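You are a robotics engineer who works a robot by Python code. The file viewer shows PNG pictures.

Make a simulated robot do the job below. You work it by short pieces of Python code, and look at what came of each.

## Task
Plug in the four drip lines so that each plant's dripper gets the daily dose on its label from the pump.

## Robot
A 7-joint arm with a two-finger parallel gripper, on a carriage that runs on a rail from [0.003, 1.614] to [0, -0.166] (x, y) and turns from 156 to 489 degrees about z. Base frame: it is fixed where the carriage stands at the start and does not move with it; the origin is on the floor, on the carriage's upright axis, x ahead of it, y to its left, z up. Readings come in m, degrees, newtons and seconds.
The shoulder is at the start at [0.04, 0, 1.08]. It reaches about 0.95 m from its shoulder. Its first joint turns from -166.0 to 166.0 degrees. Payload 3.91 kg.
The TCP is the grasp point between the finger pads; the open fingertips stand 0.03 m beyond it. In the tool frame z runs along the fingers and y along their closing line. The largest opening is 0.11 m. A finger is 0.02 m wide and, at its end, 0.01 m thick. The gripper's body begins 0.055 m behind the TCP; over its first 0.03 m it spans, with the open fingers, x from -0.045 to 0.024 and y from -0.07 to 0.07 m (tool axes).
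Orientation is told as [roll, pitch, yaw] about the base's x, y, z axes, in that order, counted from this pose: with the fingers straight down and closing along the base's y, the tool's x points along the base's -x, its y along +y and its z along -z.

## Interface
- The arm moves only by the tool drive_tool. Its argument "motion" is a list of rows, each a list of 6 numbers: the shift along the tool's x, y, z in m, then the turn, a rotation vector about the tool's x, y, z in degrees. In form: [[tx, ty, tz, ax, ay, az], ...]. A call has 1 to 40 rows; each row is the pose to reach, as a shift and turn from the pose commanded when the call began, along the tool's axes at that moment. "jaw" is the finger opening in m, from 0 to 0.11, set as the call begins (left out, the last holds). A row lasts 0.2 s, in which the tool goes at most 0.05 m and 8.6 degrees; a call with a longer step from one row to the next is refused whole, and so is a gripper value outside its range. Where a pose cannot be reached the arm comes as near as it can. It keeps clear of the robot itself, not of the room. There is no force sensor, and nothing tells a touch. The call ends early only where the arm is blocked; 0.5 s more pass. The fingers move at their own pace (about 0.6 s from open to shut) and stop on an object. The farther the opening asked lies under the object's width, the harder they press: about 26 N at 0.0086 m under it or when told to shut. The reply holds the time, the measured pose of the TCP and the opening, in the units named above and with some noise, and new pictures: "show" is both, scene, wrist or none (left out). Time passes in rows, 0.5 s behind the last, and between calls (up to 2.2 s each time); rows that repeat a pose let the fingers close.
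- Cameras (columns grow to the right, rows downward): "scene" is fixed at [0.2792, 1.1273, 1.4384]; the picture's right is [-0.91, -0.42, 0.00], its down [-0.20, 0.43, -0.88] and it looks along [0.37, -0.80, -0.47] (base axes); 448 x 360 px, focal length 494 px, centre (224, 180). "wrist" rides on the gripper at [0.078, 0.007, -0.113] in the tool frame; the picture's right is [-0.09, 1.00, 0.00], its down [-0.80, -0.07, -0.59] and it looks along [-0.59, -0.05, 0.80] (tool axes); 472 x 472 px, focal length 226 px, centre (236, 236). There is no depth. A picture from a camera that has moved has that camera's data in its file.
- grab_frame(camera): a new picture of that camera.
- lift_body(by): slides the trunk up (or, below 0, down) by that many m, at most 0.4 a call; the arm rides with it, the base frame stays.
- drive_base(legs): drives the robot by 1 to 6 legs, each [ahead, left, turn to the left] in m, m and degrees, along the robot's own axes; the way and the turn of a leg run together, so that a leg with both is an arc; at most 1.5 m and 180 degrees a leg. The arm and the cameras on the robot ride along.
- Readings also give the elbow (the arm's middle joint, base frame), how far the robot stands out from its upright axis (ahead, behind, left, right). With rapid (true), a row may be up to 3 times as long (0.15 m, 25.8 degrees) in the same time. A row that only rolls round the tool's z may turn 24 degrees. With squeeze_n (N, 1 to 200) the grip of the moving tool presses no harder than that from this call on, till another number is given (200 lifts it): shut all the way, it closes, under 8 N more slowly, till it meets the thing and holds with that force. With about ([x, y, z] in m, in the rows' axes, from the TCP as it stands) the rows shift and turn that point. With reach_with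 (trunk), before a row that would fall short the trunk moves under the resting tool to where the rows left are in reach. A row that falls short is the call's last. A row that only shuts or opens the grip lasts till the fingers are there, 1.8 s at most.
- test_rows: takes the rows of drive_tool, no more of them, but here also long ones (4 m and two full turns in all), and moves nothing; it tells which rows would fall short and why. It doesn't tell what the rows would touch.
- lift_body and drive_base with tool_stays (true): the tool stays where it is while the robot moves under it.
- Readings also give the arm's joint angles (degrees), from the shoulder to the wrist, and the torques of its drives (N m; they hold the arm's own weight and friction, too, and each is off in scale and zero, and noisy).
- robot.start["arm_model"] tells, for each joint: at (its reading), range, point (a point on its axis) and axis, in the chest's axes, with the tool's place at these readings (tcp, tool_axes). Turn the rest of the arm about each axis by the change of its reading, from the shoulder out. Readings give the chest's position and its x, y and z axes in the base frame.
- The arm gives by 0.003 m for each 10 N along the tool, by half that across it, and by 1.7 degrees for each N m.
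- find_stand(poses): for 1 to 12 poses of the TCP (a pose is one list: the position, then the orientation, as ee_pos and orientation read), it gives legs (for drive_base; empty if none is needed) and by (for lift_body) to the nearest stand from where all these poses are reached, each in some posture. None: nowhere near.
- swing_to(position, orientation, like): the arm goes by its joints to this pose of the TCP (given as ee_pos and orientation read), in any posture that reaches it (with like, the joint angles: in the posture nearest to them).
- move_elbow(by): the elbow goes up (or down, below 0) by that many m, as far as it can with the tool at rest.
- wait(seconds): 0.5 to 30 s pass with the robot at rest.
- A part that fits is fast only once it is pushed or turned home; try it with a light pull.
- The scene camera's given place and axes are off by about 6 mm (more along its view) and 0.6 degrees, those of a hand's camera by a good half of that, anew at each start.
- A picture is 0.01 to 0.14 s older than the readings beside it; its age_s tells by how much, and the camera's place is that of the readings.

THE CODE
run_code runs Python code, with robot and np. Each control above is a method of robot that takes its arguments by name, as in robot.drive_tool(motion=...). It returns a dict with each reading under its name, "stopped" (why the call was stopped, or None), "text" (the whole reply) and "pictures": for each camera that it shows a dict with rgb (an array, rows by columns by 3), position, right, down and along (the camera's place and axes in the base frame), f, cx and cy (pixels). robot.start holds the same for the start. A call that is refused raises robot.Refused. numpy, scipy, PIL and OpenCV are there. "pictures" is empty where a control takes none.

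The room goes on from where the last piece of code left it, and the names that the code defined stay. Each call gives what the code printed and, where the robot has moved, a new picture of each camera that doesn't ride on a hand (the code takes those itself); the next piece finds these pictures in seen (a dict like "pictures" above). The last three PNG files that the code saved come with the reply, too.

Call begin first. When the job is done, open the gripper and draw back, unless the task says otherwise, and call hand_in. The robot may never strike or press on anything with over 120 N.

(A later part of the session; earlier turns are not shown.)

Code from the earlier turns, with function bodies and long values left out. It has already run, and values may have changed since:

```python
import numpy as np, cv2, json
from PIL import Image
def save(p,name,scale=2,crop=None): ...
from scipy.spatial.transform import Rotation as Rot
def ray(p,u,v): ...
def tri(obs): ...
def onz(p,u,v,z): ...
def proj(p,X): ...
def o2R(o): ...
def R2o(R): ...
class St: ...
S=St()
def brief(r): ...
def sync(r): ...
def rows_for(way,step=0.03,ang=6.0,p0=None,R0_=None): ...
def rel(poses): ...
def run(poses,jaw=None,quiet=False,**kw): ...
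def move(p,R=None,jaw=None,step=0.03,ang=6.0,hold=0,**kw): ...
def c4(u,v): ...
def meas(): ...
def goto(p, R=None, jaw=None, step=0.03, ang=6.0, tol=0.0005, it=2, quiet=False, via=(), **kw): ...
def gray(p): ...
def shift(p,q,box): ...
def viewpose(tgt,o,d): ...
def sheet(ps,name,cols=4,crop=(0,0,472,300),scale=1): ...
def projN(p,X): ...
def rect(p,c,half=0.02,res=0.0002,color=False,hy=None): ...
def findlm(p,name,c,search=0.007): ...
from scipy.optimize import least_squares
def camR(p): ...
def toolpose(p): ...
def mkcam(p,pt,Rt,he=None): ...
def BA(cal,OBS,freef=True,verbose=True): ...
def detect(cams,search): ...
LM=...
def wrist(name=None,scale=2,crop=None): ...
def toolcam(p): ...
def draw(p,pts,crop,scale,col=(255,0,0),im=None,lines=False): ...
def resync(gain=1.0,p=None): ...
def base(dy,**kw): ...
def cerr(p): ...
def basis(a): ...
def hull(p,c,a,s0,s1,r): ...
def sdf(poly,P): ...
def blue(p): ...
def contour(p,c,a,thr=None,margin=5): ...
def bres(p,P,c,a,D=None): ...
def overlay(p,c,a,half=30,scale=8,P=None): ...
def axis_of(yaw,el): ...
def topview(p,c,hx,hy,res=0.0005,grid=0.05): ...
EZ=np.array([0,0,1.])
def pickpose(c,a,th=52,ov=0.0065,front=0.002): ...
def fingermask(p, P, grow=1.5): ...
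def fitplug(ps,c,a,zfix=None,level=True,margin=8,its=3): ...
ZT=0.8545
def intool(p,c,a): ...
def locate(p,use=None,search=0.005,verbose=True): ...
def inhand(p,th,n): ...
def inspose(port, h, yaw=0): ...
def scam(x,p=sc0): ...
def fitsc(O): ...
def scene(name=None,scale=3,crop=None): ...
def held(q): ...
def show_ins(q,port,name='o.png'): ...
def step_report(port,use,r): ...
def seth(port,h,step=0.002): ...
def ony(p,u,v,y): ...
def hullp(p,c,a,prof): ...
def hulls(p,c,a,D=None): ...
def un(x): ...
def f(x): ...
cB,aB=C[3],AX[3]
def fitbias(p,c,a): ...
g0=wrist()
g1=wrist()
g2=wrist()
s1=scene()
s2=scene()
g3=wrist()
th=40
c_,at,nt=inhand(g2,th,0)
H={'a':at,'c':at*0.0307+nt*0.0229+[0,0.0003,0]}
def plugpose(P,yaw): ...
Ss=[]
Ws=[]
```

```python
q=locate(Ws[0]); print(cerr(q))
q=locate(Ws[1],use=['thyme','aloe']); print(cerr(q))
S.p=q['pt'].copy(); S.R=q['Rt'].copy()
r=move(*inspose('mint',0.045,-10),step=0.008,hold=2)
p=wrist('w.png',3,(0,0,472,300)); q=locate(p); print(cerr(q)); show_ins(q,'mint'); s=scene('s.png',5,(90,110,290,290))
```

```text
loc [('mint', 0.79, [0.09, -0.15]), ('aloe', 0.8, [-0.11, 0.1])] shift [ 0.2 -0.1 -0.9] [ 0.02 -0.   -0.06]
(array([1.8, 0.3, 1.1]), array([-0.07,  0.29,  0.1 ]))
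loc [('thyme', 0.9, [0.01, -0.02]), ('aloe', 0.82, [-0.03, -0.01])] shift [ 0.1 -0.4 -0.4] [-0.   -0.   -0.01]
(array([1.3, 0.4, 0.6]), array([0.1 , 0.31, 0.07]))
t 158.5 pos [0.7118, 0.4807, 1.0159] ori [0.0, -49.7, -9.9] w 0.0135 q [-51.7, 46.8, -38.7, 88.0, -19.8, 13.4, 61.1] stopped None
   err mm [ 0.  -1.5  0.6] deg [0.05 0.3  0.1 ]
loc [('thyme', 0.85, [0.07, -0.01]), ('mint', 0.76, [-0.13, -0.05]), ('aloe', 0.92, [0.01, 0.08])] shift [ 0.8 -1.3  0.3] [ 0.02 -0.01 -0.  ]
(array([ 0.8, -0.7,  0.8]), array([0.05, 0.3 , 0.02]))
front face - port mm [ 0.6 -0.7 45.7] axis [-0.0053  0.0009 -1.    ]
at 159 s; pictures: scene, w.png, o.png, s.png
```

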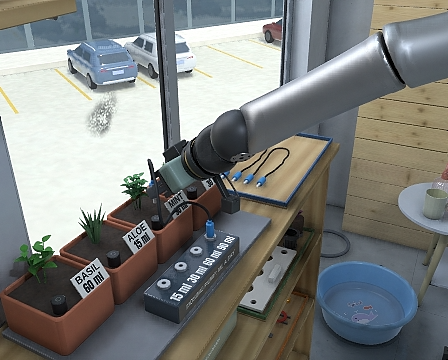

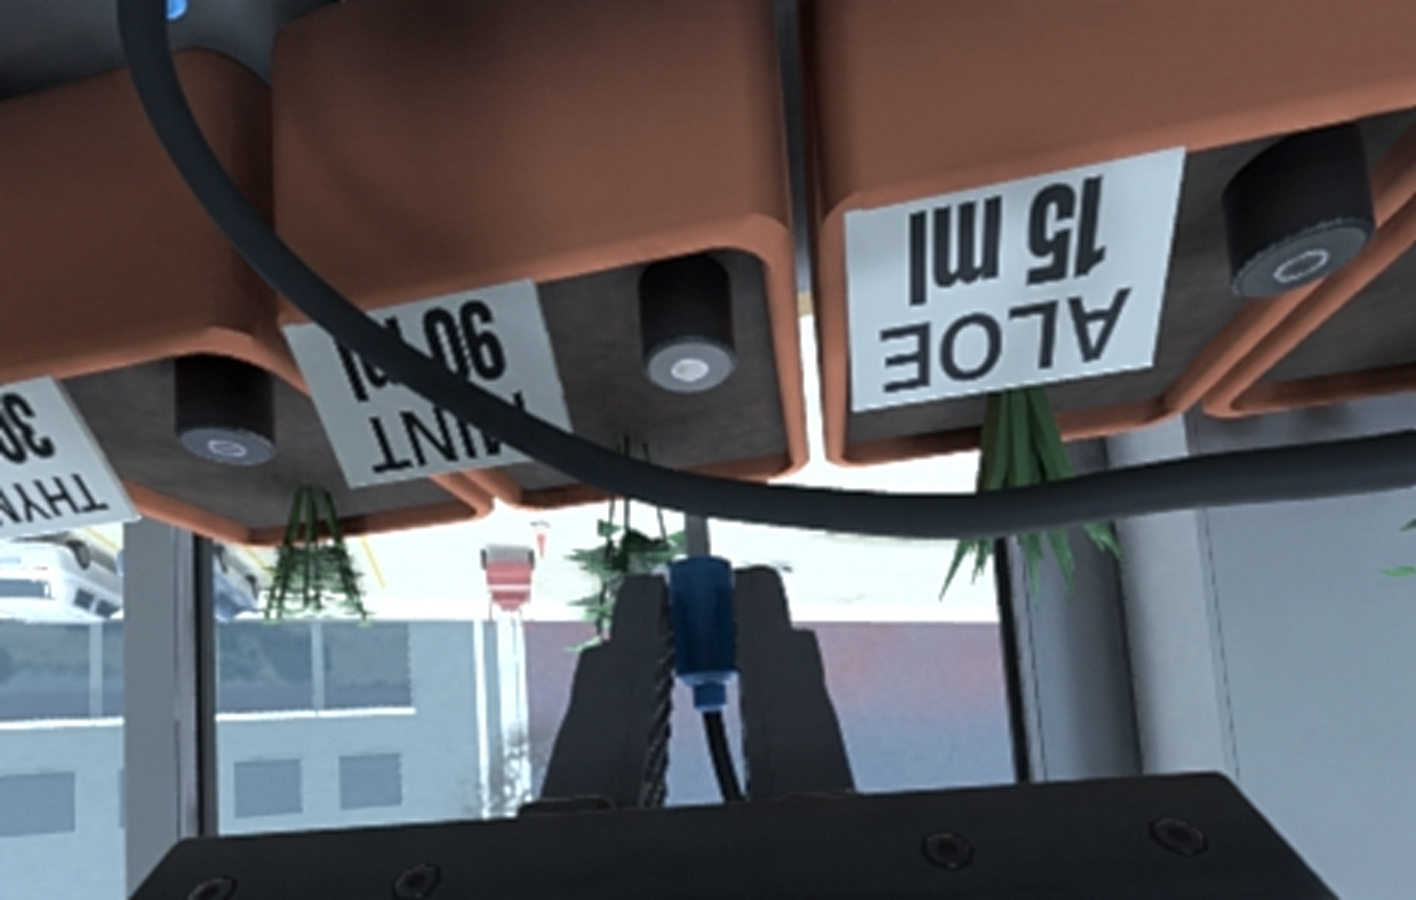

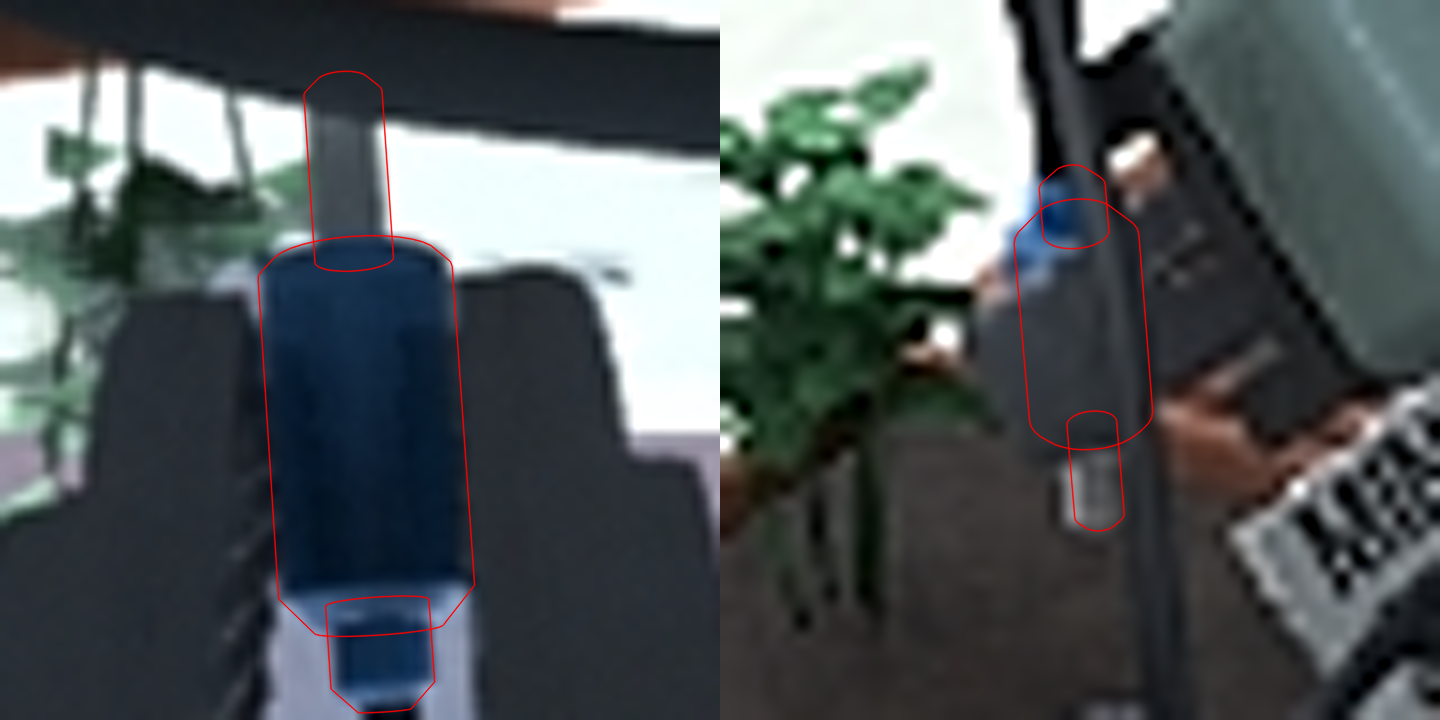

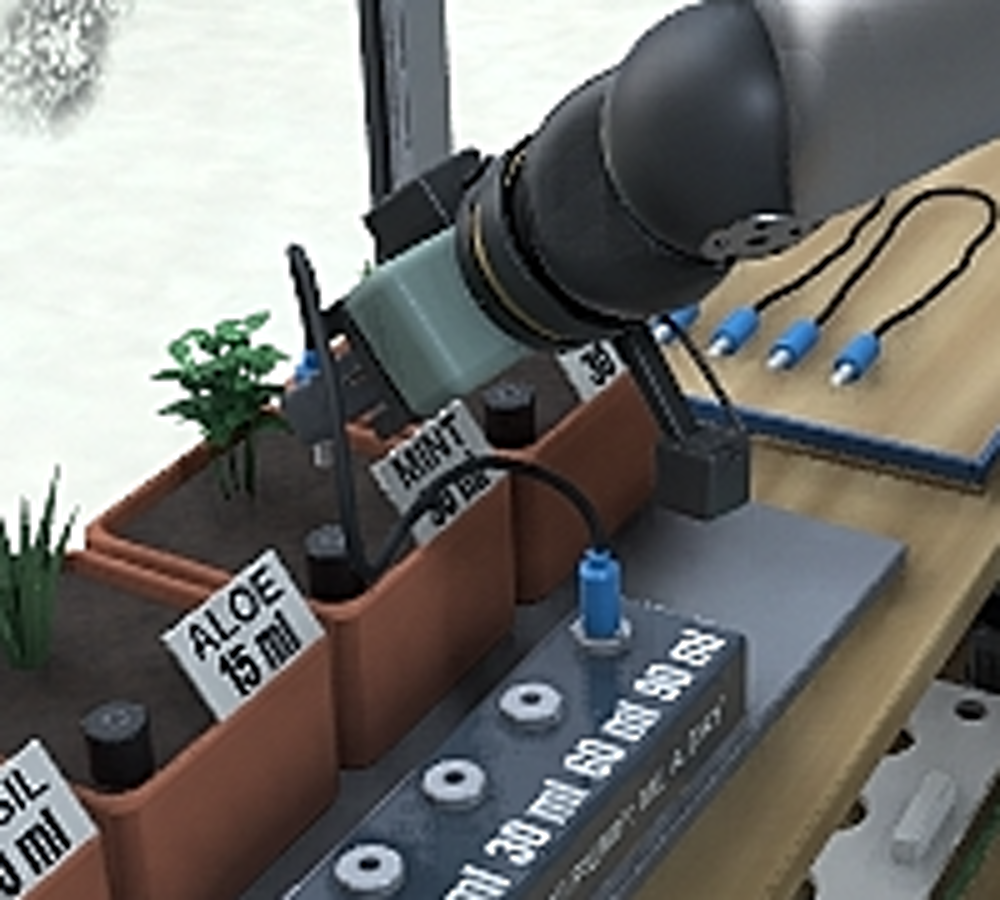

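```python
H['c']=at*0.0297+nt*0.0234+[0,0.0,0]
c,a=held(q); d=LM['mint']-c; print(d); d[2]+=0.022
r=move(S.p+d,step=0.006,hold=2); print(r['joint torques'])
p=wrist('w.png',3,(0,0,472,300)); q=locate(p); print(cerr(q)); show_ins(q,'mint')
```

```text
[-0.0011  0.0009 -0.0457]
t 159.8 pos [0.7113, 0.4828, 0.9925] ori [0.0, -49.7, -9.9] w 0.0135 q [-52.7, 49.5, -39.9, 88.8, -19.1, 10.9, 62.6] stopped None
   err mm [ 0.6 -0.3  0.8] deg [0.05 0.3  0.1 ]
[0.25, -21.62, -5.11, -6.72, -0.35, -0.5, -0.01]
loc [('aloe', 0.88, [-0.02, -0.01])] shift [ 0.1 -0.3 -0.2] [-0.01  0.   -0.  ]
(array([-0.6, -1.1,  0.9]), array([0.02, 0.24, 0.06]))
front face - port mm [-1.3 -0.4 22.1] axis [-0.0042  0.0003 -1.    ]
at 160 s; pictures: scene, w.png, o.png
```

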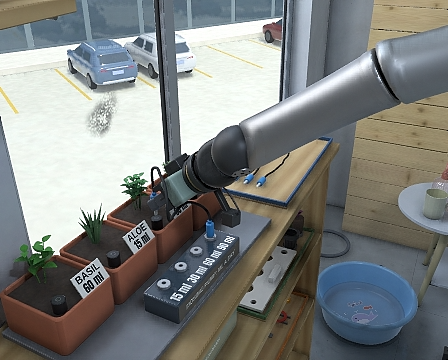

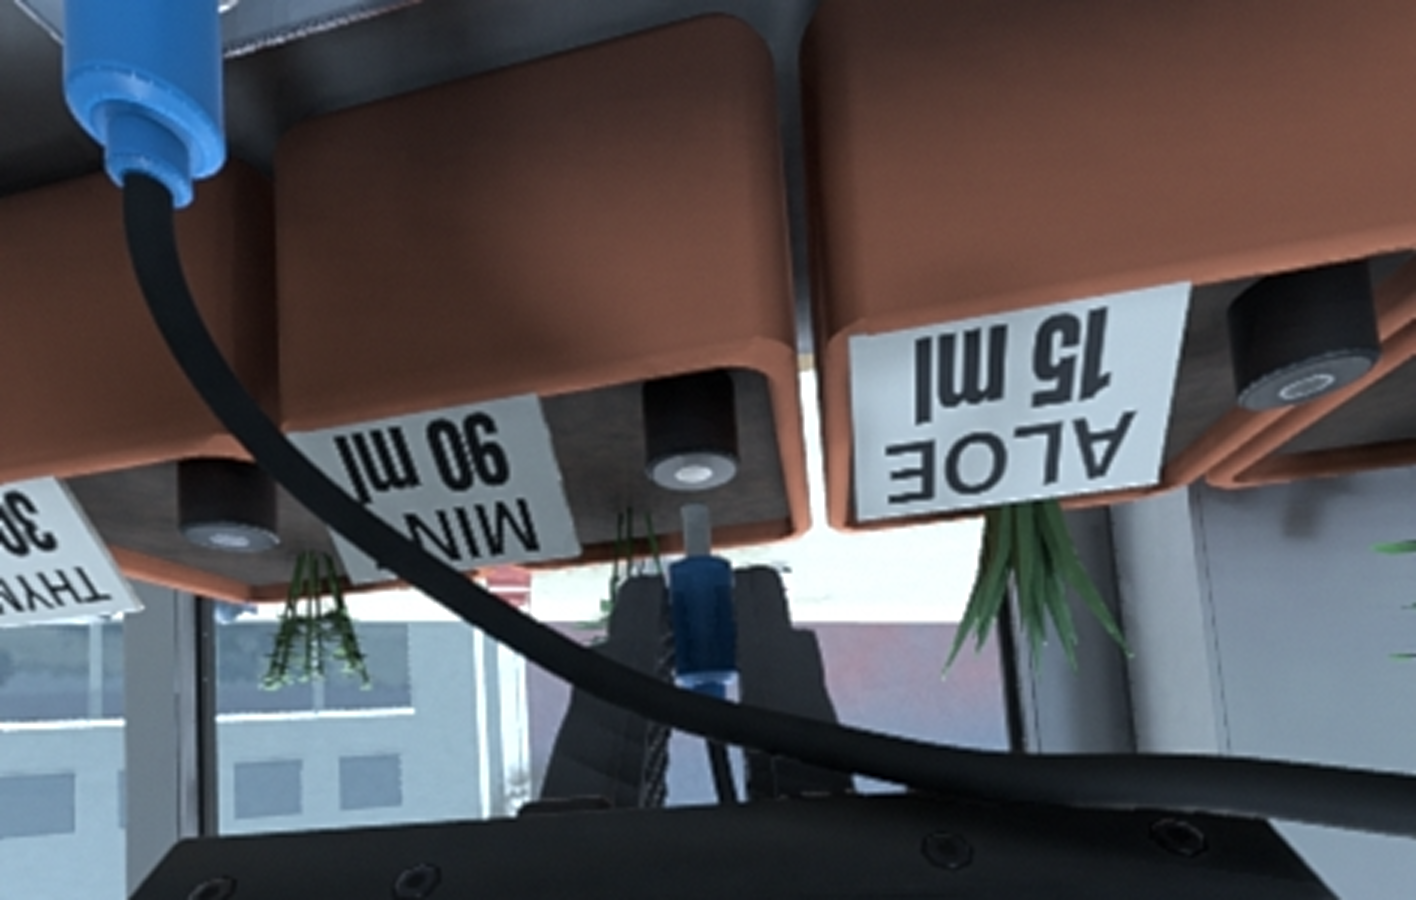

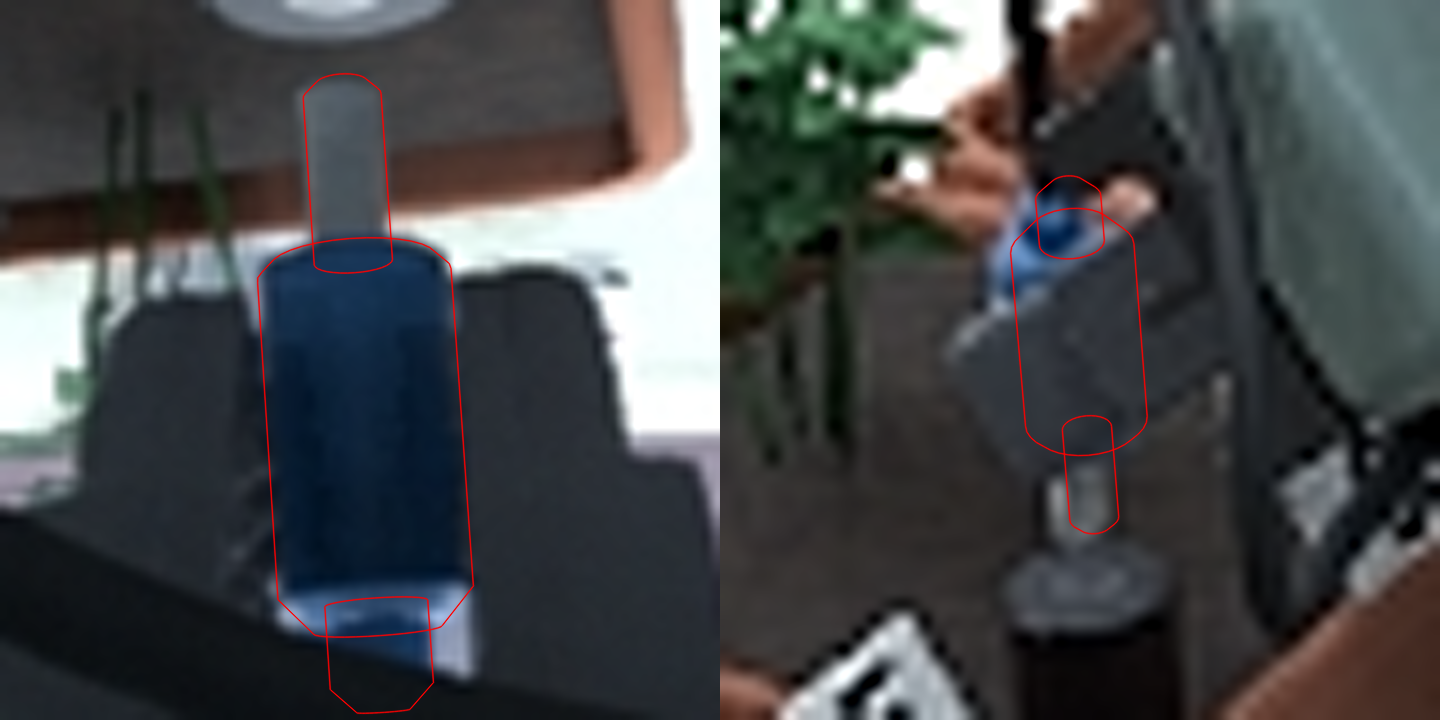

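```python
def findlm(p,name,c,search=0.007):
    res=0.0002; im=rect(p,c,0.02,res)
    n=45; yy,xx=np.mgrid[-n:n+1,-n:n+1]*res; rr=np.hypot(xx,yy)
    # blur of about a pixel, as it falls on the plane
    u0=proj(p,c); J=np.stack([(proj(p,c-np.array([0,res,0]))-u0),(proj(p,c-np.array([res,0,0]))-u0)],1)
    gy,gx=np.mgrid[-30:31,-30:31]; d=np.stack([gx,gy],-1)@J.T; K=np.exp(-(d**2).sum(-1)/(2*0.65**2)).astype(np.float32); K/=K.sum()
    bl=lambda T: cv2.filter2D(T.astype(np.float32),-1,K,borderType=cv2.BORDER_REPLICATE)
    if name[0]=='p': Ts=[bl(rr>0.0036)]; M=(rr<0.0075)
    else: Ts=[bl((rr<0.0042)*1.0-k*(rr<0.003)) for k in (0.2,0.8,1.4)]; M=(rr<0.0072)
    sc=np.max([np.nan_to_num(cv2.matchTemplate(im,T,cv2.TM_CCOEFF_NORMED,mask=M.astype(np.float32)),nan=-1,posinf=-1,neginf=-1) for T in Ts],0)
    k=sc.shape[0]//2; yy,xx=np.mgrid[-k:k+1,-k:k+1]*res; sc[np.hypot(xx,yy)>search]=-1
    i,j=np.unravel_index(sc.argmax(),sc.shape)
    def sub(a,b,c_): 
        d=a-2*b+c_; return 0 if d==0 or min(a,c_)<=-1 else 0.5*(a-c_)/d
    di=sub(sc[i-1,j],sc[i,j],sc[i+1,j]); dj=sub(sc[i,j-1],sc[i,j],sc[i,j+1])
    X=np.array([c[0]-(i+di-k)*res,c[1]-(j+dj-k)*res,c[2]])
    return proj(p,X),sc[i,j],X,im,(j+dj-k+100,i+di-k+100)
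def locate(p,use=None,search=0.006,verbose=True):
    q=p
    for it in range(2):
        O=[]
        for n in (use or LM):
            uv=proj(q,LM[n]); d=LM[n]-q['position']
            if not(8<uv[0]<464 and 8<uv[1]<275) or d@q['along']<0.03 or -d[2]/np.linalg.norm(d)<0.2: continue
            uv,s_,X,im,_=findlm(q,n,LM[n],search if it==0 else 0.003)
            if s_>(0.9 if n[0]=='p' else 0.85): O.append((n,uv,s_))
        if not O:
            if verbose: print('no landmarks')
            return dict(p,nlm=0)
        def cam(x): return mkcam(p,p['pt']+x[:3],Rot.from_rotvec(x[3:]).as_matrix()@p['Rt'])
        def f(x):
            c=cam(x); return np.concatenate([(proj(c,LM[n])-uv)/(0.12 if n[0]=='p' else 0.2) for n,uv,_ in O]+[x[:3]/0.001,x[3:]/np.radians(0.08)])
        so=least_squares(f,np.zeros(6),loss='soft_l1',f_scale=2,x_scale=0.001); q=cam(so.x)
    if verbose: print('loc',[(n,round(float(s_),2),np.round(proj(q,LM[n])-uv,2).tolist()) for n,uv,s_ in O],'shift',np.round(so.x[:3]*1000,1),np.round(np.degrees(so.x[3:]),2))
    q['nlm']=len(O)
    return q
q=locate(p); c,a=held(q); print(cerr(q),(c-LM['mint'])*1000)
```

```text
loc [('thyme', 0.98, [0.11, 0.02]), ('mint', 0.94, [-0.17, -0.28]), ('aloe', 0.92, [0.05, 0.18])] shift [ 1.   0.  -0.9] [ 0.11 -0.01  0.02]
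(array([ 0.4, -0.8,  0.2]), array([0.13, 0.24, 0.08])) [-0.3832  0.0051 21.4098]
at 160 s; pictures: none, as the robot has not moved
```

```python
def circ(c,r): return [c+r*np.array([np.cos(t),np.sin(t),0]) for t in np.linspace(0,2*np.pi,40)]
def show_ins(q,port,name='o.png'):
    c,a=held(q); s=scene(); P=LM[port]
    print('front face - port mm',np.round((c-P)*1000,1),'axis',a)
    ims=[]
    for p,half,scale in ((q,32,12),(s,24,16)):
        u=proj(p,(c+P)/2); x0=int(u[0]-half);y0=int(u[1]-half); crop=(x0,y0,x0+2*half,y0+2*half)
        im=draw(p,circ(P,0.0042),crop,scale,(0,255,0),lines=True); draw(p,circ(P,0.0105),crop,scale,(0,255,0),im,True)
        draw(p,[c+a*0.014,c+a*((c[2]-P[2])/-a[2])],crop,scale,(255,255,0),im,True)
        for h in hulls(p,c,a): cv2.polylines(im,[np.round(((h-[x0,y0])*scale-0.5)*16).astype(np.int32)],True,(255,0,0),1,cv2.LINE_AA,4)
        ims.append(im)
    Image.fromarray(np.hstack(ims)).save(name)
show_ins(q,'mint'); print(proj(q,LM['mint']),findlm(q,'mint',LM['mint'])[0])
```

```text
front face - port mm [-0.4  0.  21.4] axis [-0.0041  0.0023 -1.    ]
[231.3071 158.1323] [231.4686 158.4143]
at 160 s; pictures: o.png
```

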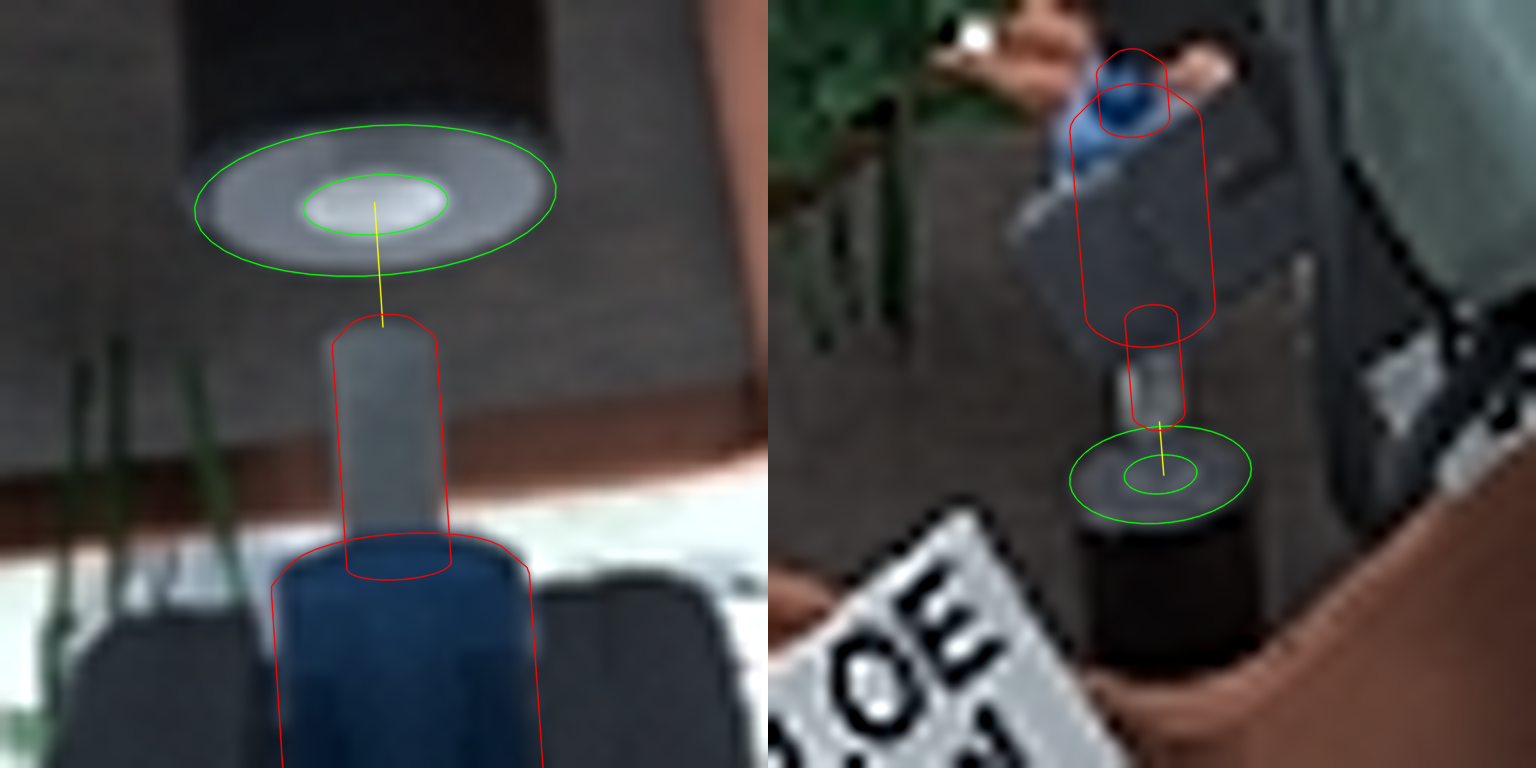

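```python
S.p=S.p.copy(); OFF=q['pt']-S.p   # true minus commanded, in free air
def rep(port,r,use=None):
    p=wrist(); q=locate(p,use=use,verbose=False); c,a=held(q); hc=(S.p+OFF+S.R@H['c']-LM[port])[2]
    print('cmd h %.1f'%(hc*1000),'| face-port',np.round((c-LM[port])*1000,1),'lag %.1f'%((c[2]-LM[port][2]-hc)*1000),'lm',q['nlm'],'tq',r['joint torques'][:4],r['width'],r['stopped'])
    q['lag']=c[2]-LM[port][2]-hc; q['h']=c[2]-LM[port][2]
    return q
def seth(port,h,step=0.002):
    z=(S.p+OFF+S.R@H['c']-LM[port])[2]
    return move(S.p+[0,0,h-z],quiet=True,step=step,hold=1)
Q=[]
for h in (0.015,0.012,0.009,0.006):
    r=seth('mint',h); Q.append(rep('mint',r,['thyme','aloe']))
    if r['stopped'] or Q[-1]['lag']>0.004: break
sheet(Q,'g.png',4,(205,140,265,240),8)
```

```text
cmd h 15.0 | face-port [-0.2  0.2 14.7] lag -0.3 lm 2 tq [0.03, -21.81, -6.1, -7.18] 0.0135 None
cmd h 12.0 | face-port [-0.4  0.3 12.6] lag 0.6 lm 2 tq [0.03, -20.14, -5.77, -5.6] 0.0135 None
cmd h 9.0 | face-port [-0.8  0.4  9.5] lag 0.5 lm 2 tq [0.99, -19.34, -4.65, -4.72] 0.0135 None
cmd h 6.0 | face-port [-1.1  0.7  7. ] lag 1.0 lm 1 tq [0.46, -19.77, -5.44, -5.33] 0.0135 None
at 163 s; pictures: scene, g.png
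```

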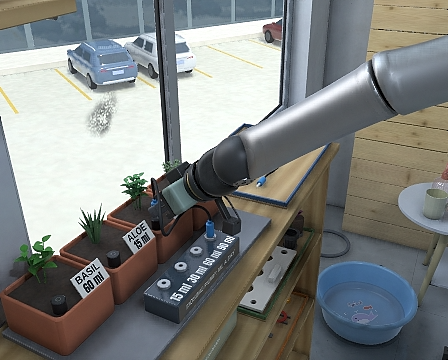

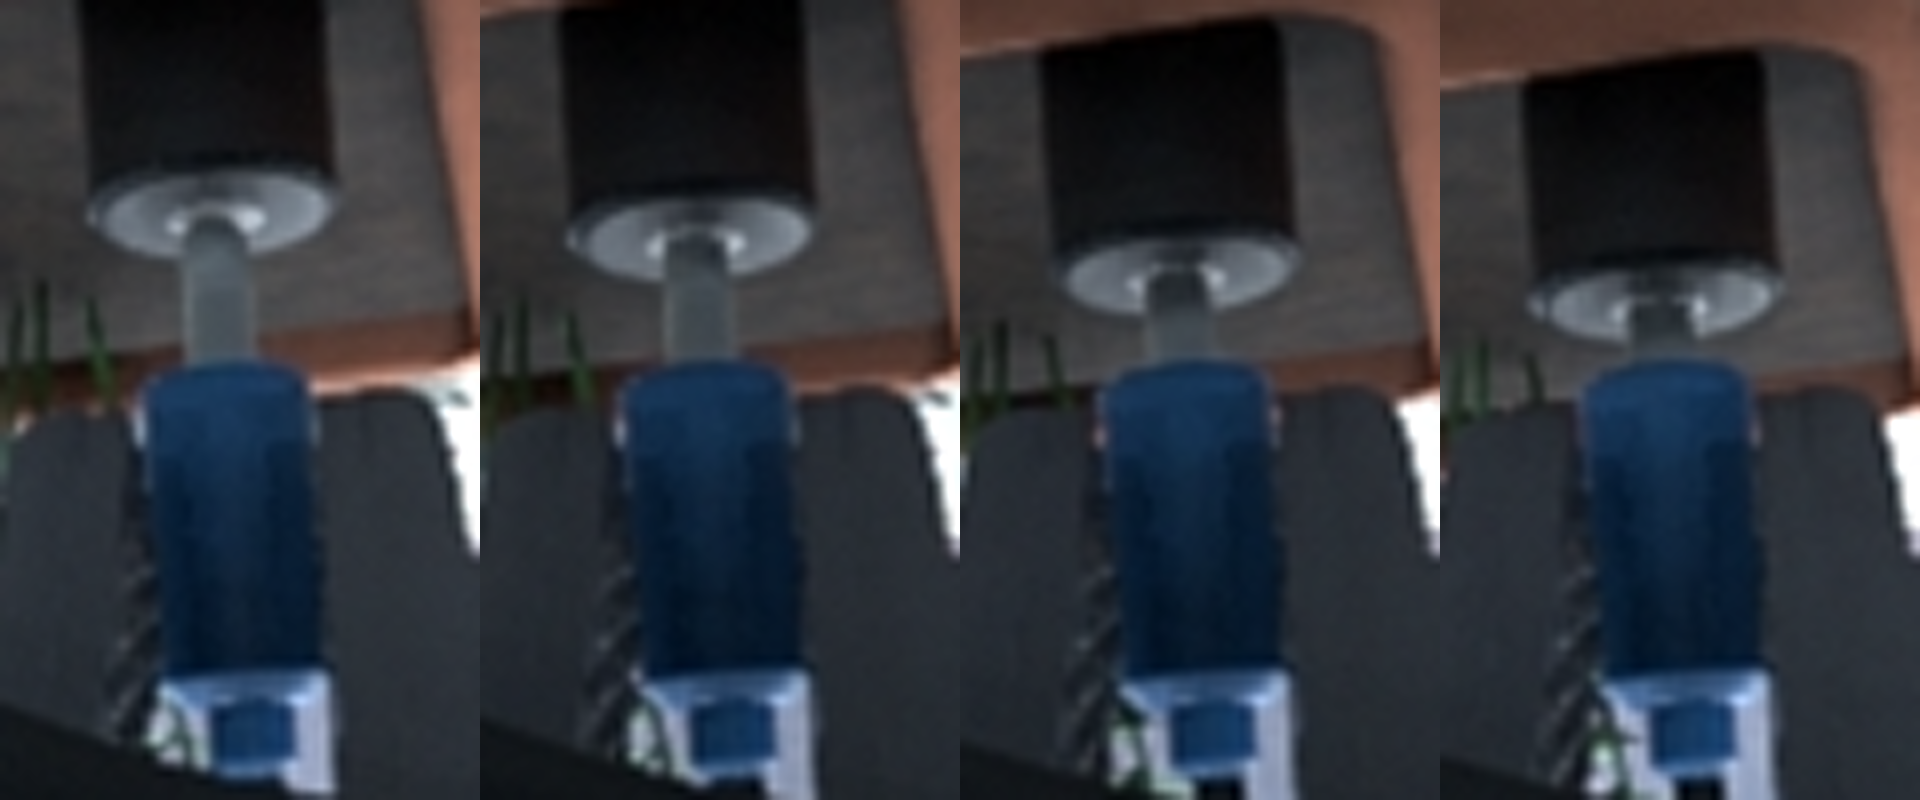

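```python
Q=[]
for h in (0.003,0.0,-0.002,-0.004,-0.006,-0.0075):
    r=seth('mint',h); Q.append(rep('mint',r,['thyme','aloe']))
    if r['stopped'] or Q[-1]['lag']>0.007: break
sheet(Q,'g.png',6,(205,140,265,240),5.3)
```

```text
cmd h 3.0 | face-port [-0.7 -0.   5.4] lag 2.4 lm 1 tq [0.44, -17.58, -4.27, -3.98] 0.0135 None
cmd h 0.0 | face-port [-2.   1.1  4.7] lag 4.7 lm 1 tq [0.32, -15.6, -3.36, -2.95] 0.0135 None
cmd h -2.0 | face-port [-1.8  1.4  2.2] lag 4.2 lm 0 tq [0.68, -16.79, -2.87, -3.57] 0.0135 None
cmd h -4.0 | face-port [-1.5  1.   1.3] lag 5.3 lm 0 tq [0.09, -16.42, -3.27, -2.94] 0.0135 None
cmd h -6.0 | face-port [-2.2 -1.2  0.5] lag 6.5 lm 0 tq [0.09, -14.71, -2.6, -2.26] 0.0135 None
cmd h -7.5 | face-port [-2.2  0.6  0.7] lag 8.2 lm 0 tq [0.77, -12.84, -1.61, -0.88] 0.0135 None
at 167 s; pictures: scene, g.png
```

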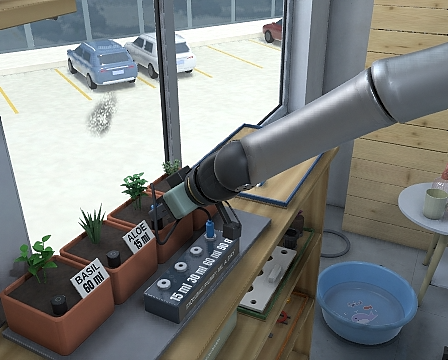

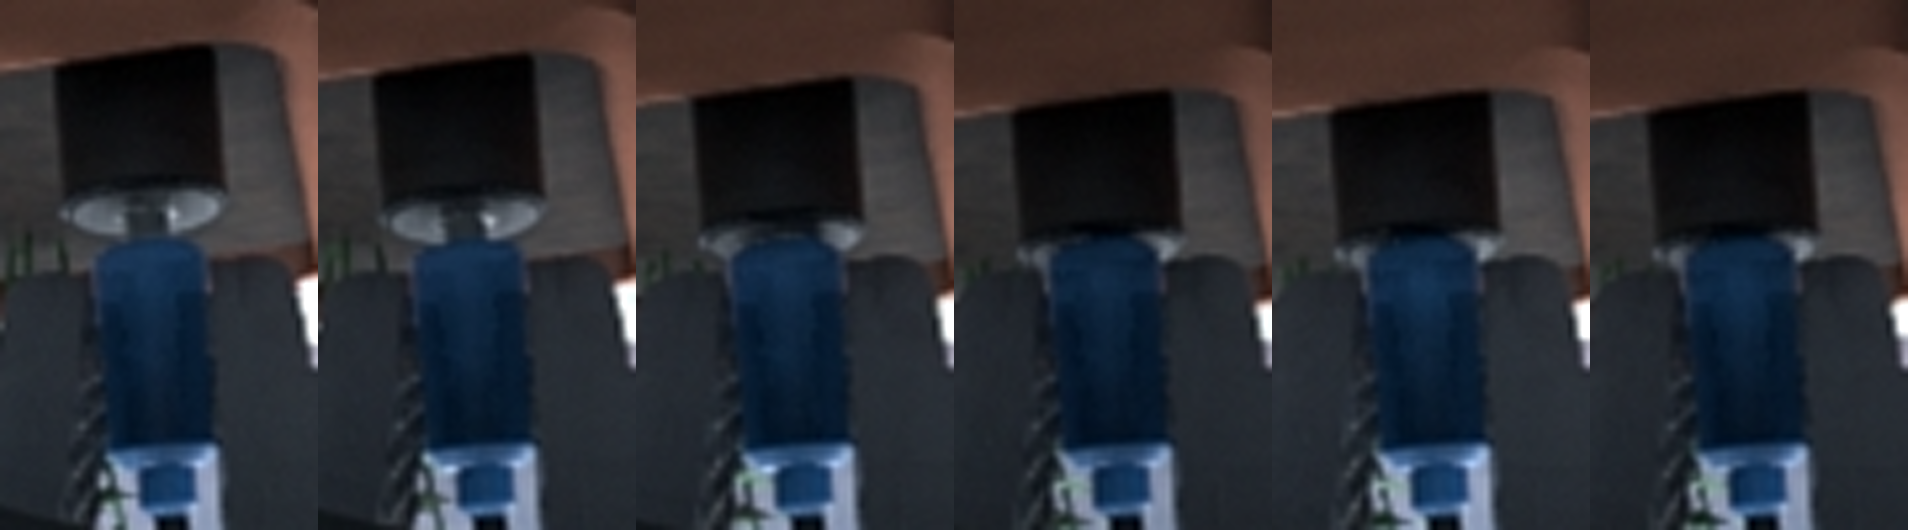

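```python
Q=[Q[-1]]
for h in (0.0025,-0.006,-0.0005):
    r=seth('mint',h); Q.append(rep('mint',r,['thyme','aloe']))
sheet(Q,'g.png',4,(205,140,265,240),6)
run([(S.p,S.R)]*3,jaw=0.026,quiet=True)
back=-S.R[:,2]*[1,1,0]; back/=np.linalg.norm(back)
r=move(S.p+back*0.03+[0,0,0.02],step=0.008,quiet=True); s1=scene()
r=move(S.p+back*0.07+[0,0,0.03],step=0.01,quiet=True); s2=scene()
r=move(S.p+back*0.06+[0,0,0.03],step=0.015,hold=3); s3=scene()
p=wrist('w.png',3,(0,0,472,300))
sheet([s1,s2,s3],'s.png',3,(60,80,300,330),2.7)
```

```text
cmd h 2.5 | face-port [-0.9  0.5 -0.6] lag -3.1 lm 0 tq [2.32, -24.38, -8.61, -7.49] 0.0135 None
cmd h -6.0 | face-port [-1.5 -1.  -0.1] lag 5.9 lm 0 tq [1.35, -15.52, -4.4, -2.27] 0.0135 None
cmd h -0.5 | face-port [-2.3  0.3 -0.3] lag 0.2 lm 0 tq [2.69, -20.13, -6.15, -5.89] 0.0135 None
t 177.0 pos [0.5521, 0.5111, 1.0496] ori [0.3, -50.0, -10.1] w 0.0256 q [-85.6, 38.3, -61.2, 112.8, -20.2, 11.6, 70.5] stopped None
   err mm [-1.   0.2 -0.1] deg [ 0.19 -0.03  0.13]
at 177 s; pictures: scene, g.png, w.png, s.png
```

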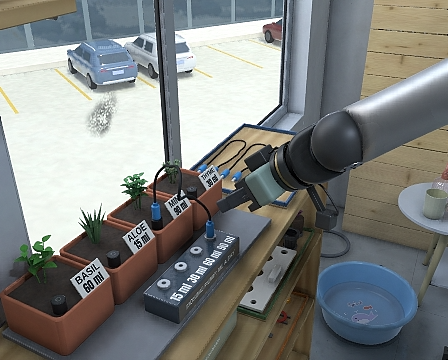

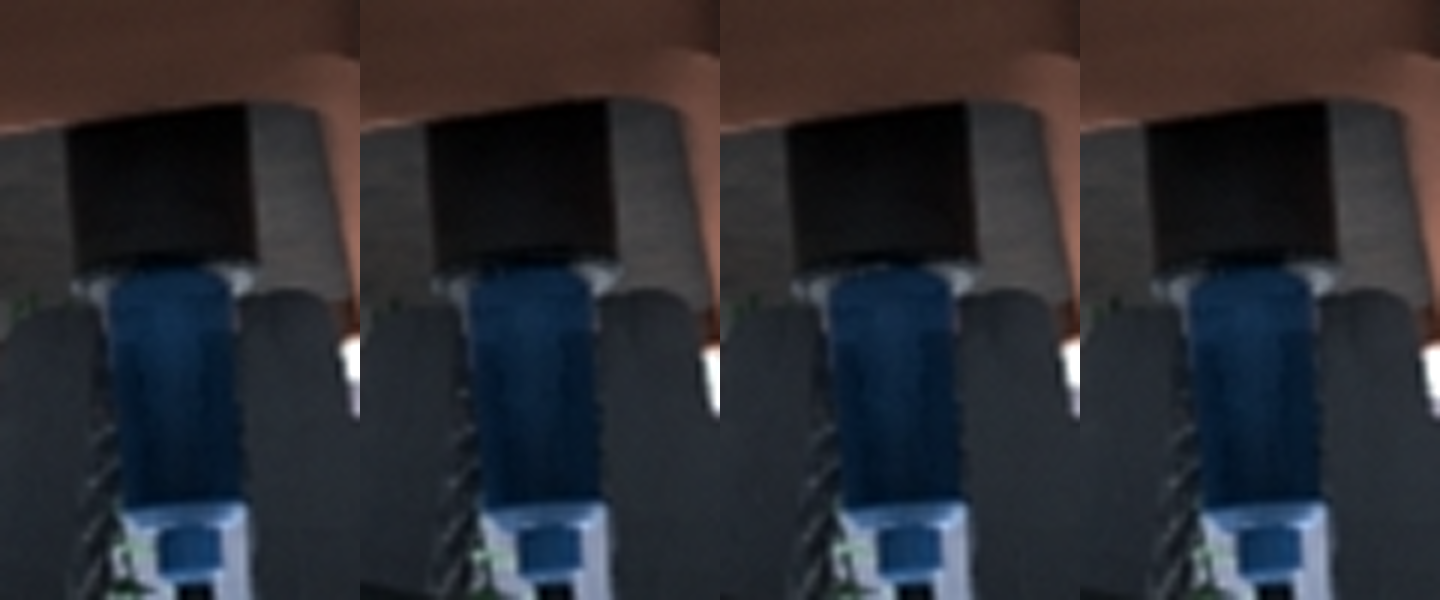

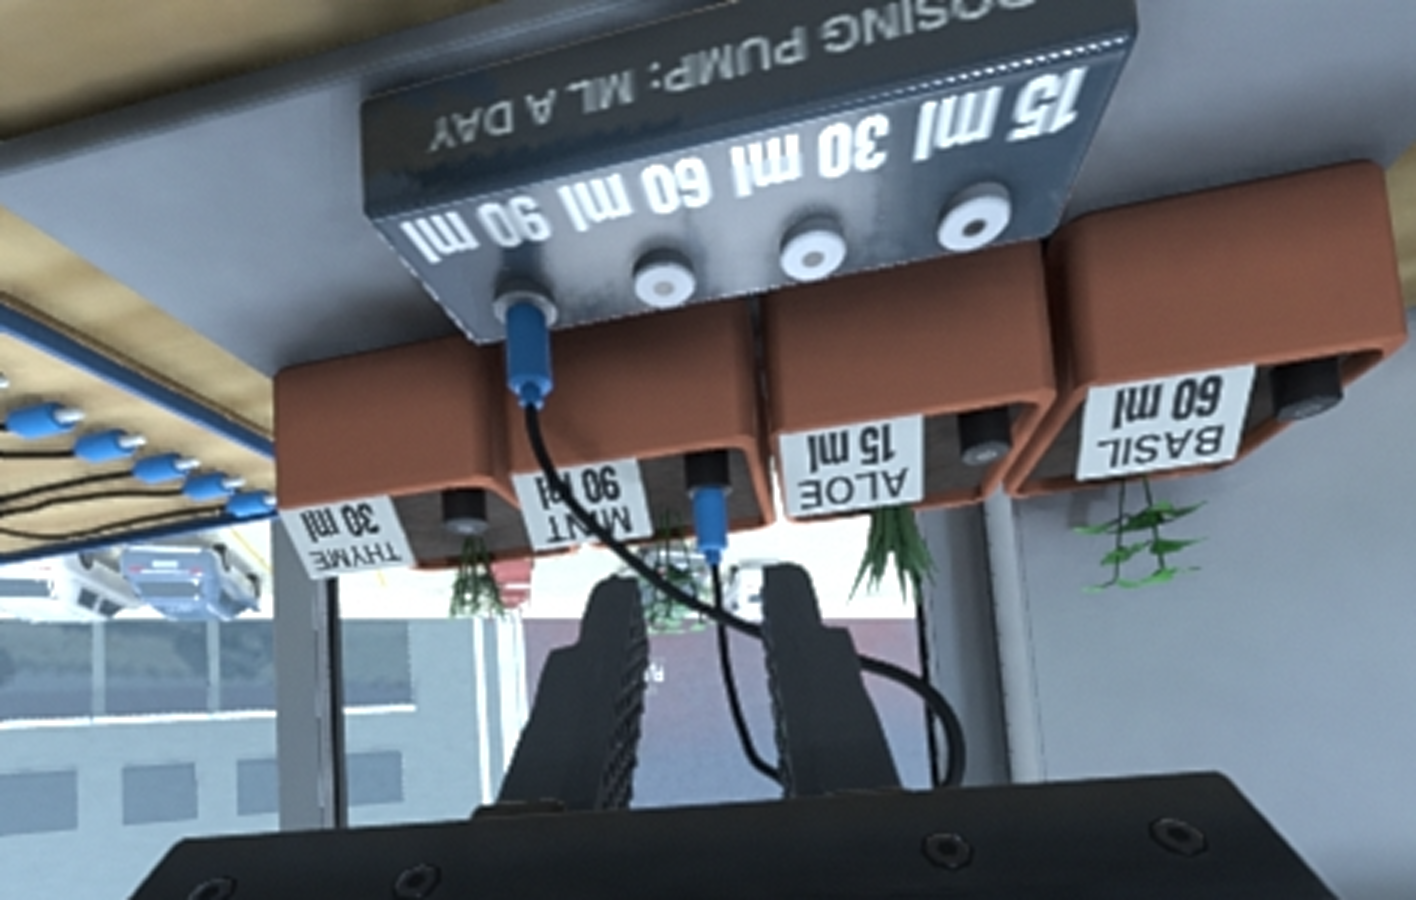

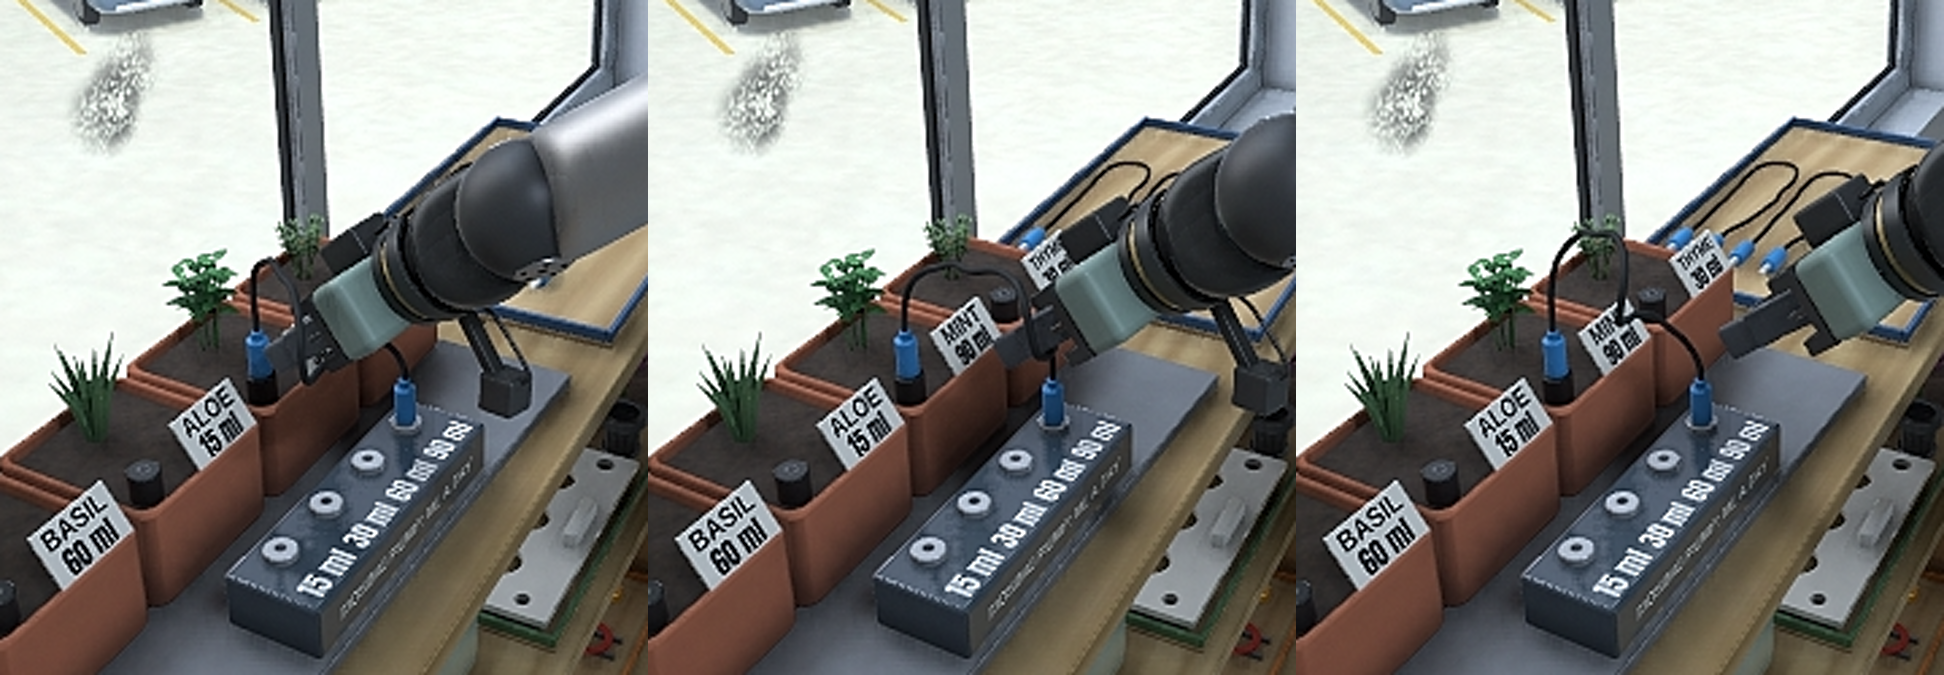

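```python
q=locate(p)
r=move([0.52,0.35,1.12],o2R([0,-20,0]),quiet=True)
r=move([0.55,0.22,1.08],o2R([0,10,-45]),jaw=0.023,quiet=True)
base(-0.12)
cA=np.array([0.6661,0.1274,ZT]); aA=np.array([0,1.,0])
tp,tR=pickpose(cA,aA,52)
r=move(tp+[0,0,0.08],tR,quiet=True)
r=move(tp+[0,0,0.03],tR,step=0.015,hold=1)
p=wrist(); print(cerr(p))
c,a,e,Ps=fitplug([p],cA,aA,ZT); print(c,a,e,'rel',c-p['pt'],'want',cA-tp)
Image.fromarray(overlay(p,c,a,70,6,Ps[0])).save('o.png')
```

```text
loc [('p60', 0.98, [0.06, -0.01]), ('p30', 0.99, [0.01, 0.04]), ('p15', 0.99, [-0.04, -0.04]), ('thyme', 0.96, [-0.15, -0.07]), ('aloe', 0.95, [0.02, 0.02]), ('basil', 0.88, [-0.02, 0.07])] shift [ 0.1 -0.1 -0.3] [ 0.05 -0.01 -0.07]
t 182.7 pos [0.5486, 0.0971, 1.0795] ori [-0.2, 10.1, -45.1] w 0.0227 q [-20.7, 29.6, -37.2, 90.8, 23.2, 75.3, 23.4] stopped None
[0.0015, 0.1239, 0.4] [-0.0003, 0.1248, 1.0789]
t 186.6 pos [0.6676, 0.0945, 0.906] ori [0.4, 52.2, -89.5] w 0.0227 q [5.8, 63.4, -21.8, 67.7, 67.3, 87.6, 43.3] stopped None
   err mm [ 1.5 -1.1  1.7] deg [ 0.2  -0.24  0.18]
(array([ 0.2, -2.1,  0.4]), array([ 0.23, -0.2 ,  0.12]))
[0.6663 0.1272 0.8545] [-0.0054  1.     -0.    ] 0.1308628428998884 rel [-0.0001  0.0337 -0.0502] want [ 0.      0.0318 -0.0198]
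at 187 s; pictures: scene, o.png
```

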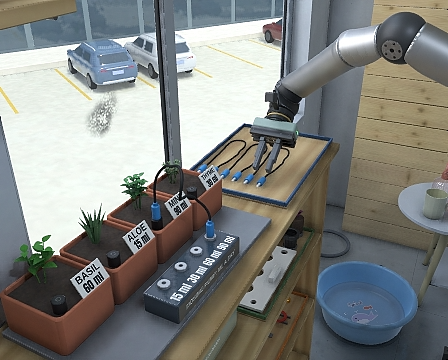

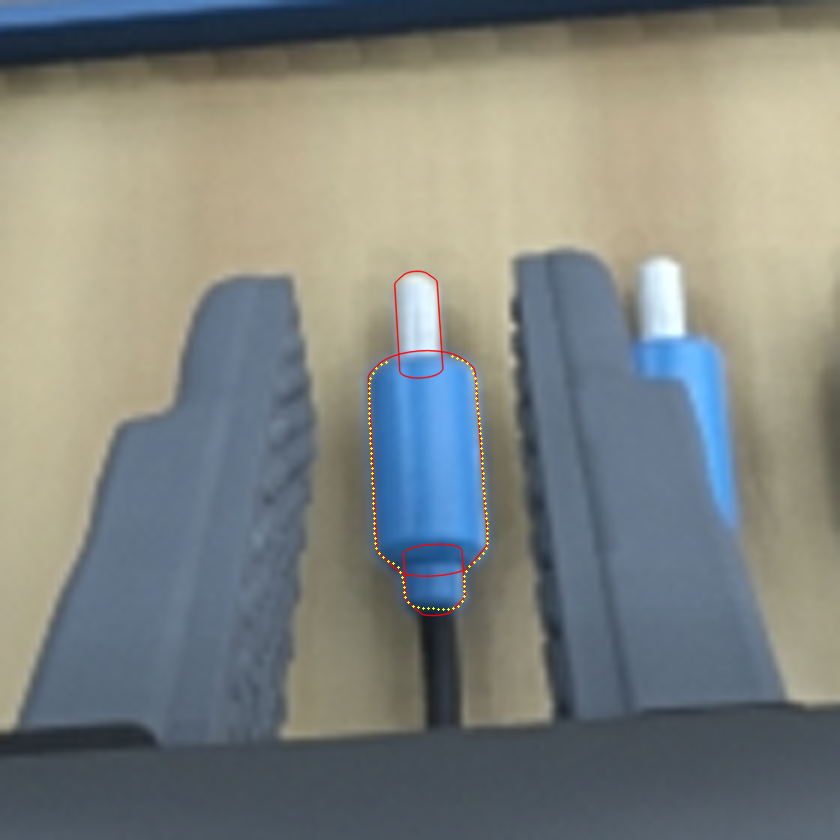

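```python
def pinfit(g,th,n,s0=0.032):
    # s and y of the held plug from the outline of its white pin
    c_,at,nt=inhand(g,th,n); c=at*s0+nt*n
    hp=hulls(c_,c,at)[2]; x0,y0=np.floor(hp.min(0)-7).astype(int); x1,y1=np.ceil(hp.max(0)+[7,2]).astype(int)
    G=g['rgb'][y0:y1,x0:x1].astype(np.float32).min(2); U=cv2.resize(G,None,fx=8,fy=8,interpolation=cv2.INTER_CUBIC)
    t=0.5*(np.percentile(G,92)+np.percentile(G,35))
    cs,_=cv2.findContours((U>t).astype(np.uint8),cv2.RETR_EXTERNAL,cv2.CHAIN_APPROX_NONE); k=max(cs,key=cv2.contourArea)
    P=(k[::3,0,:]+0.5)/8+[x0,y0]; P=P[P[:,1]<P[:,1].max()-3]
    f=lambda x: sdf(hulls(c_,at*x[0]+nt*n+[0,x[1],0],at)[2],P)-x[2]
    so=least_squares(f,[s0,0,0],loss='soft_l1',f_scale=0.3,x_scale=[.001,.001,.3])
    print('pin fit s,y mm',so.x[:2]*1000,'bias px',round(so.x[2],2),'res',round(np.median(np.abs(so.fun)),2))
    return {'a':at,'c':at*so.x[0]+nt*n+[0,so.x[1],0]}
def grasp(tp,tR,th,zc,lift=0.03):
    global H,g0,g1,g2
    zs=[]
    r=move(tp+[0,0,0.008],tR,step=0.01,hold=1,quiet=True); g=wrist(); zs+=[cerr(g)[0][2],(r['ee_pos'][2]-S.p[2])*1000]; t0=r['joint torques']
    r=move(tp,tR,step=0.004,hold=1,quiet=True); g0=wrist(); zs+=[cerr(g0)[0][2],(r['ee_pos'][2]-S.p[2])*1000]
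    print('z err',np.round(zs,1),'tq',t0[:4],r['joint torques'][:4],r['stopped'])
    r=run([(S.p,S.R)]*3,jaw=0.0,quiet=True); g1=wrist(); print('width',r['width'])
    r=move(S.p+[0,0,lift],step=0.01,hold=1,quiet=True); g2=wrist(); zs+=[cerr(g2)[0][2]]
    n=tp[2]-zc+0.0005+0.0005*np.mean(zs); print('n',n)
    H=pinfit(g2,th,n)
    Image.fromarray(np.hstack([overlay(toolcam(g),H['c'],H['a'],45,7) for g in (g0,g1,g2)])).save('o.png')
grasp(tp+[0,0.0015,0],tR,52,ZT)
```

```text
z err [ 1.3  2.1 -0.1 -0. ] tq [0.26, -24.73, -1.97, -6.6] [0.36, -25.6, -2.28, -6.54] None
width 0.0136
n 0.02086996143666953
pin fit s,y mm [32.0864  0.8709] bias px -0.6 res 0.1
at 191 s; pictures: scene, o.png
```

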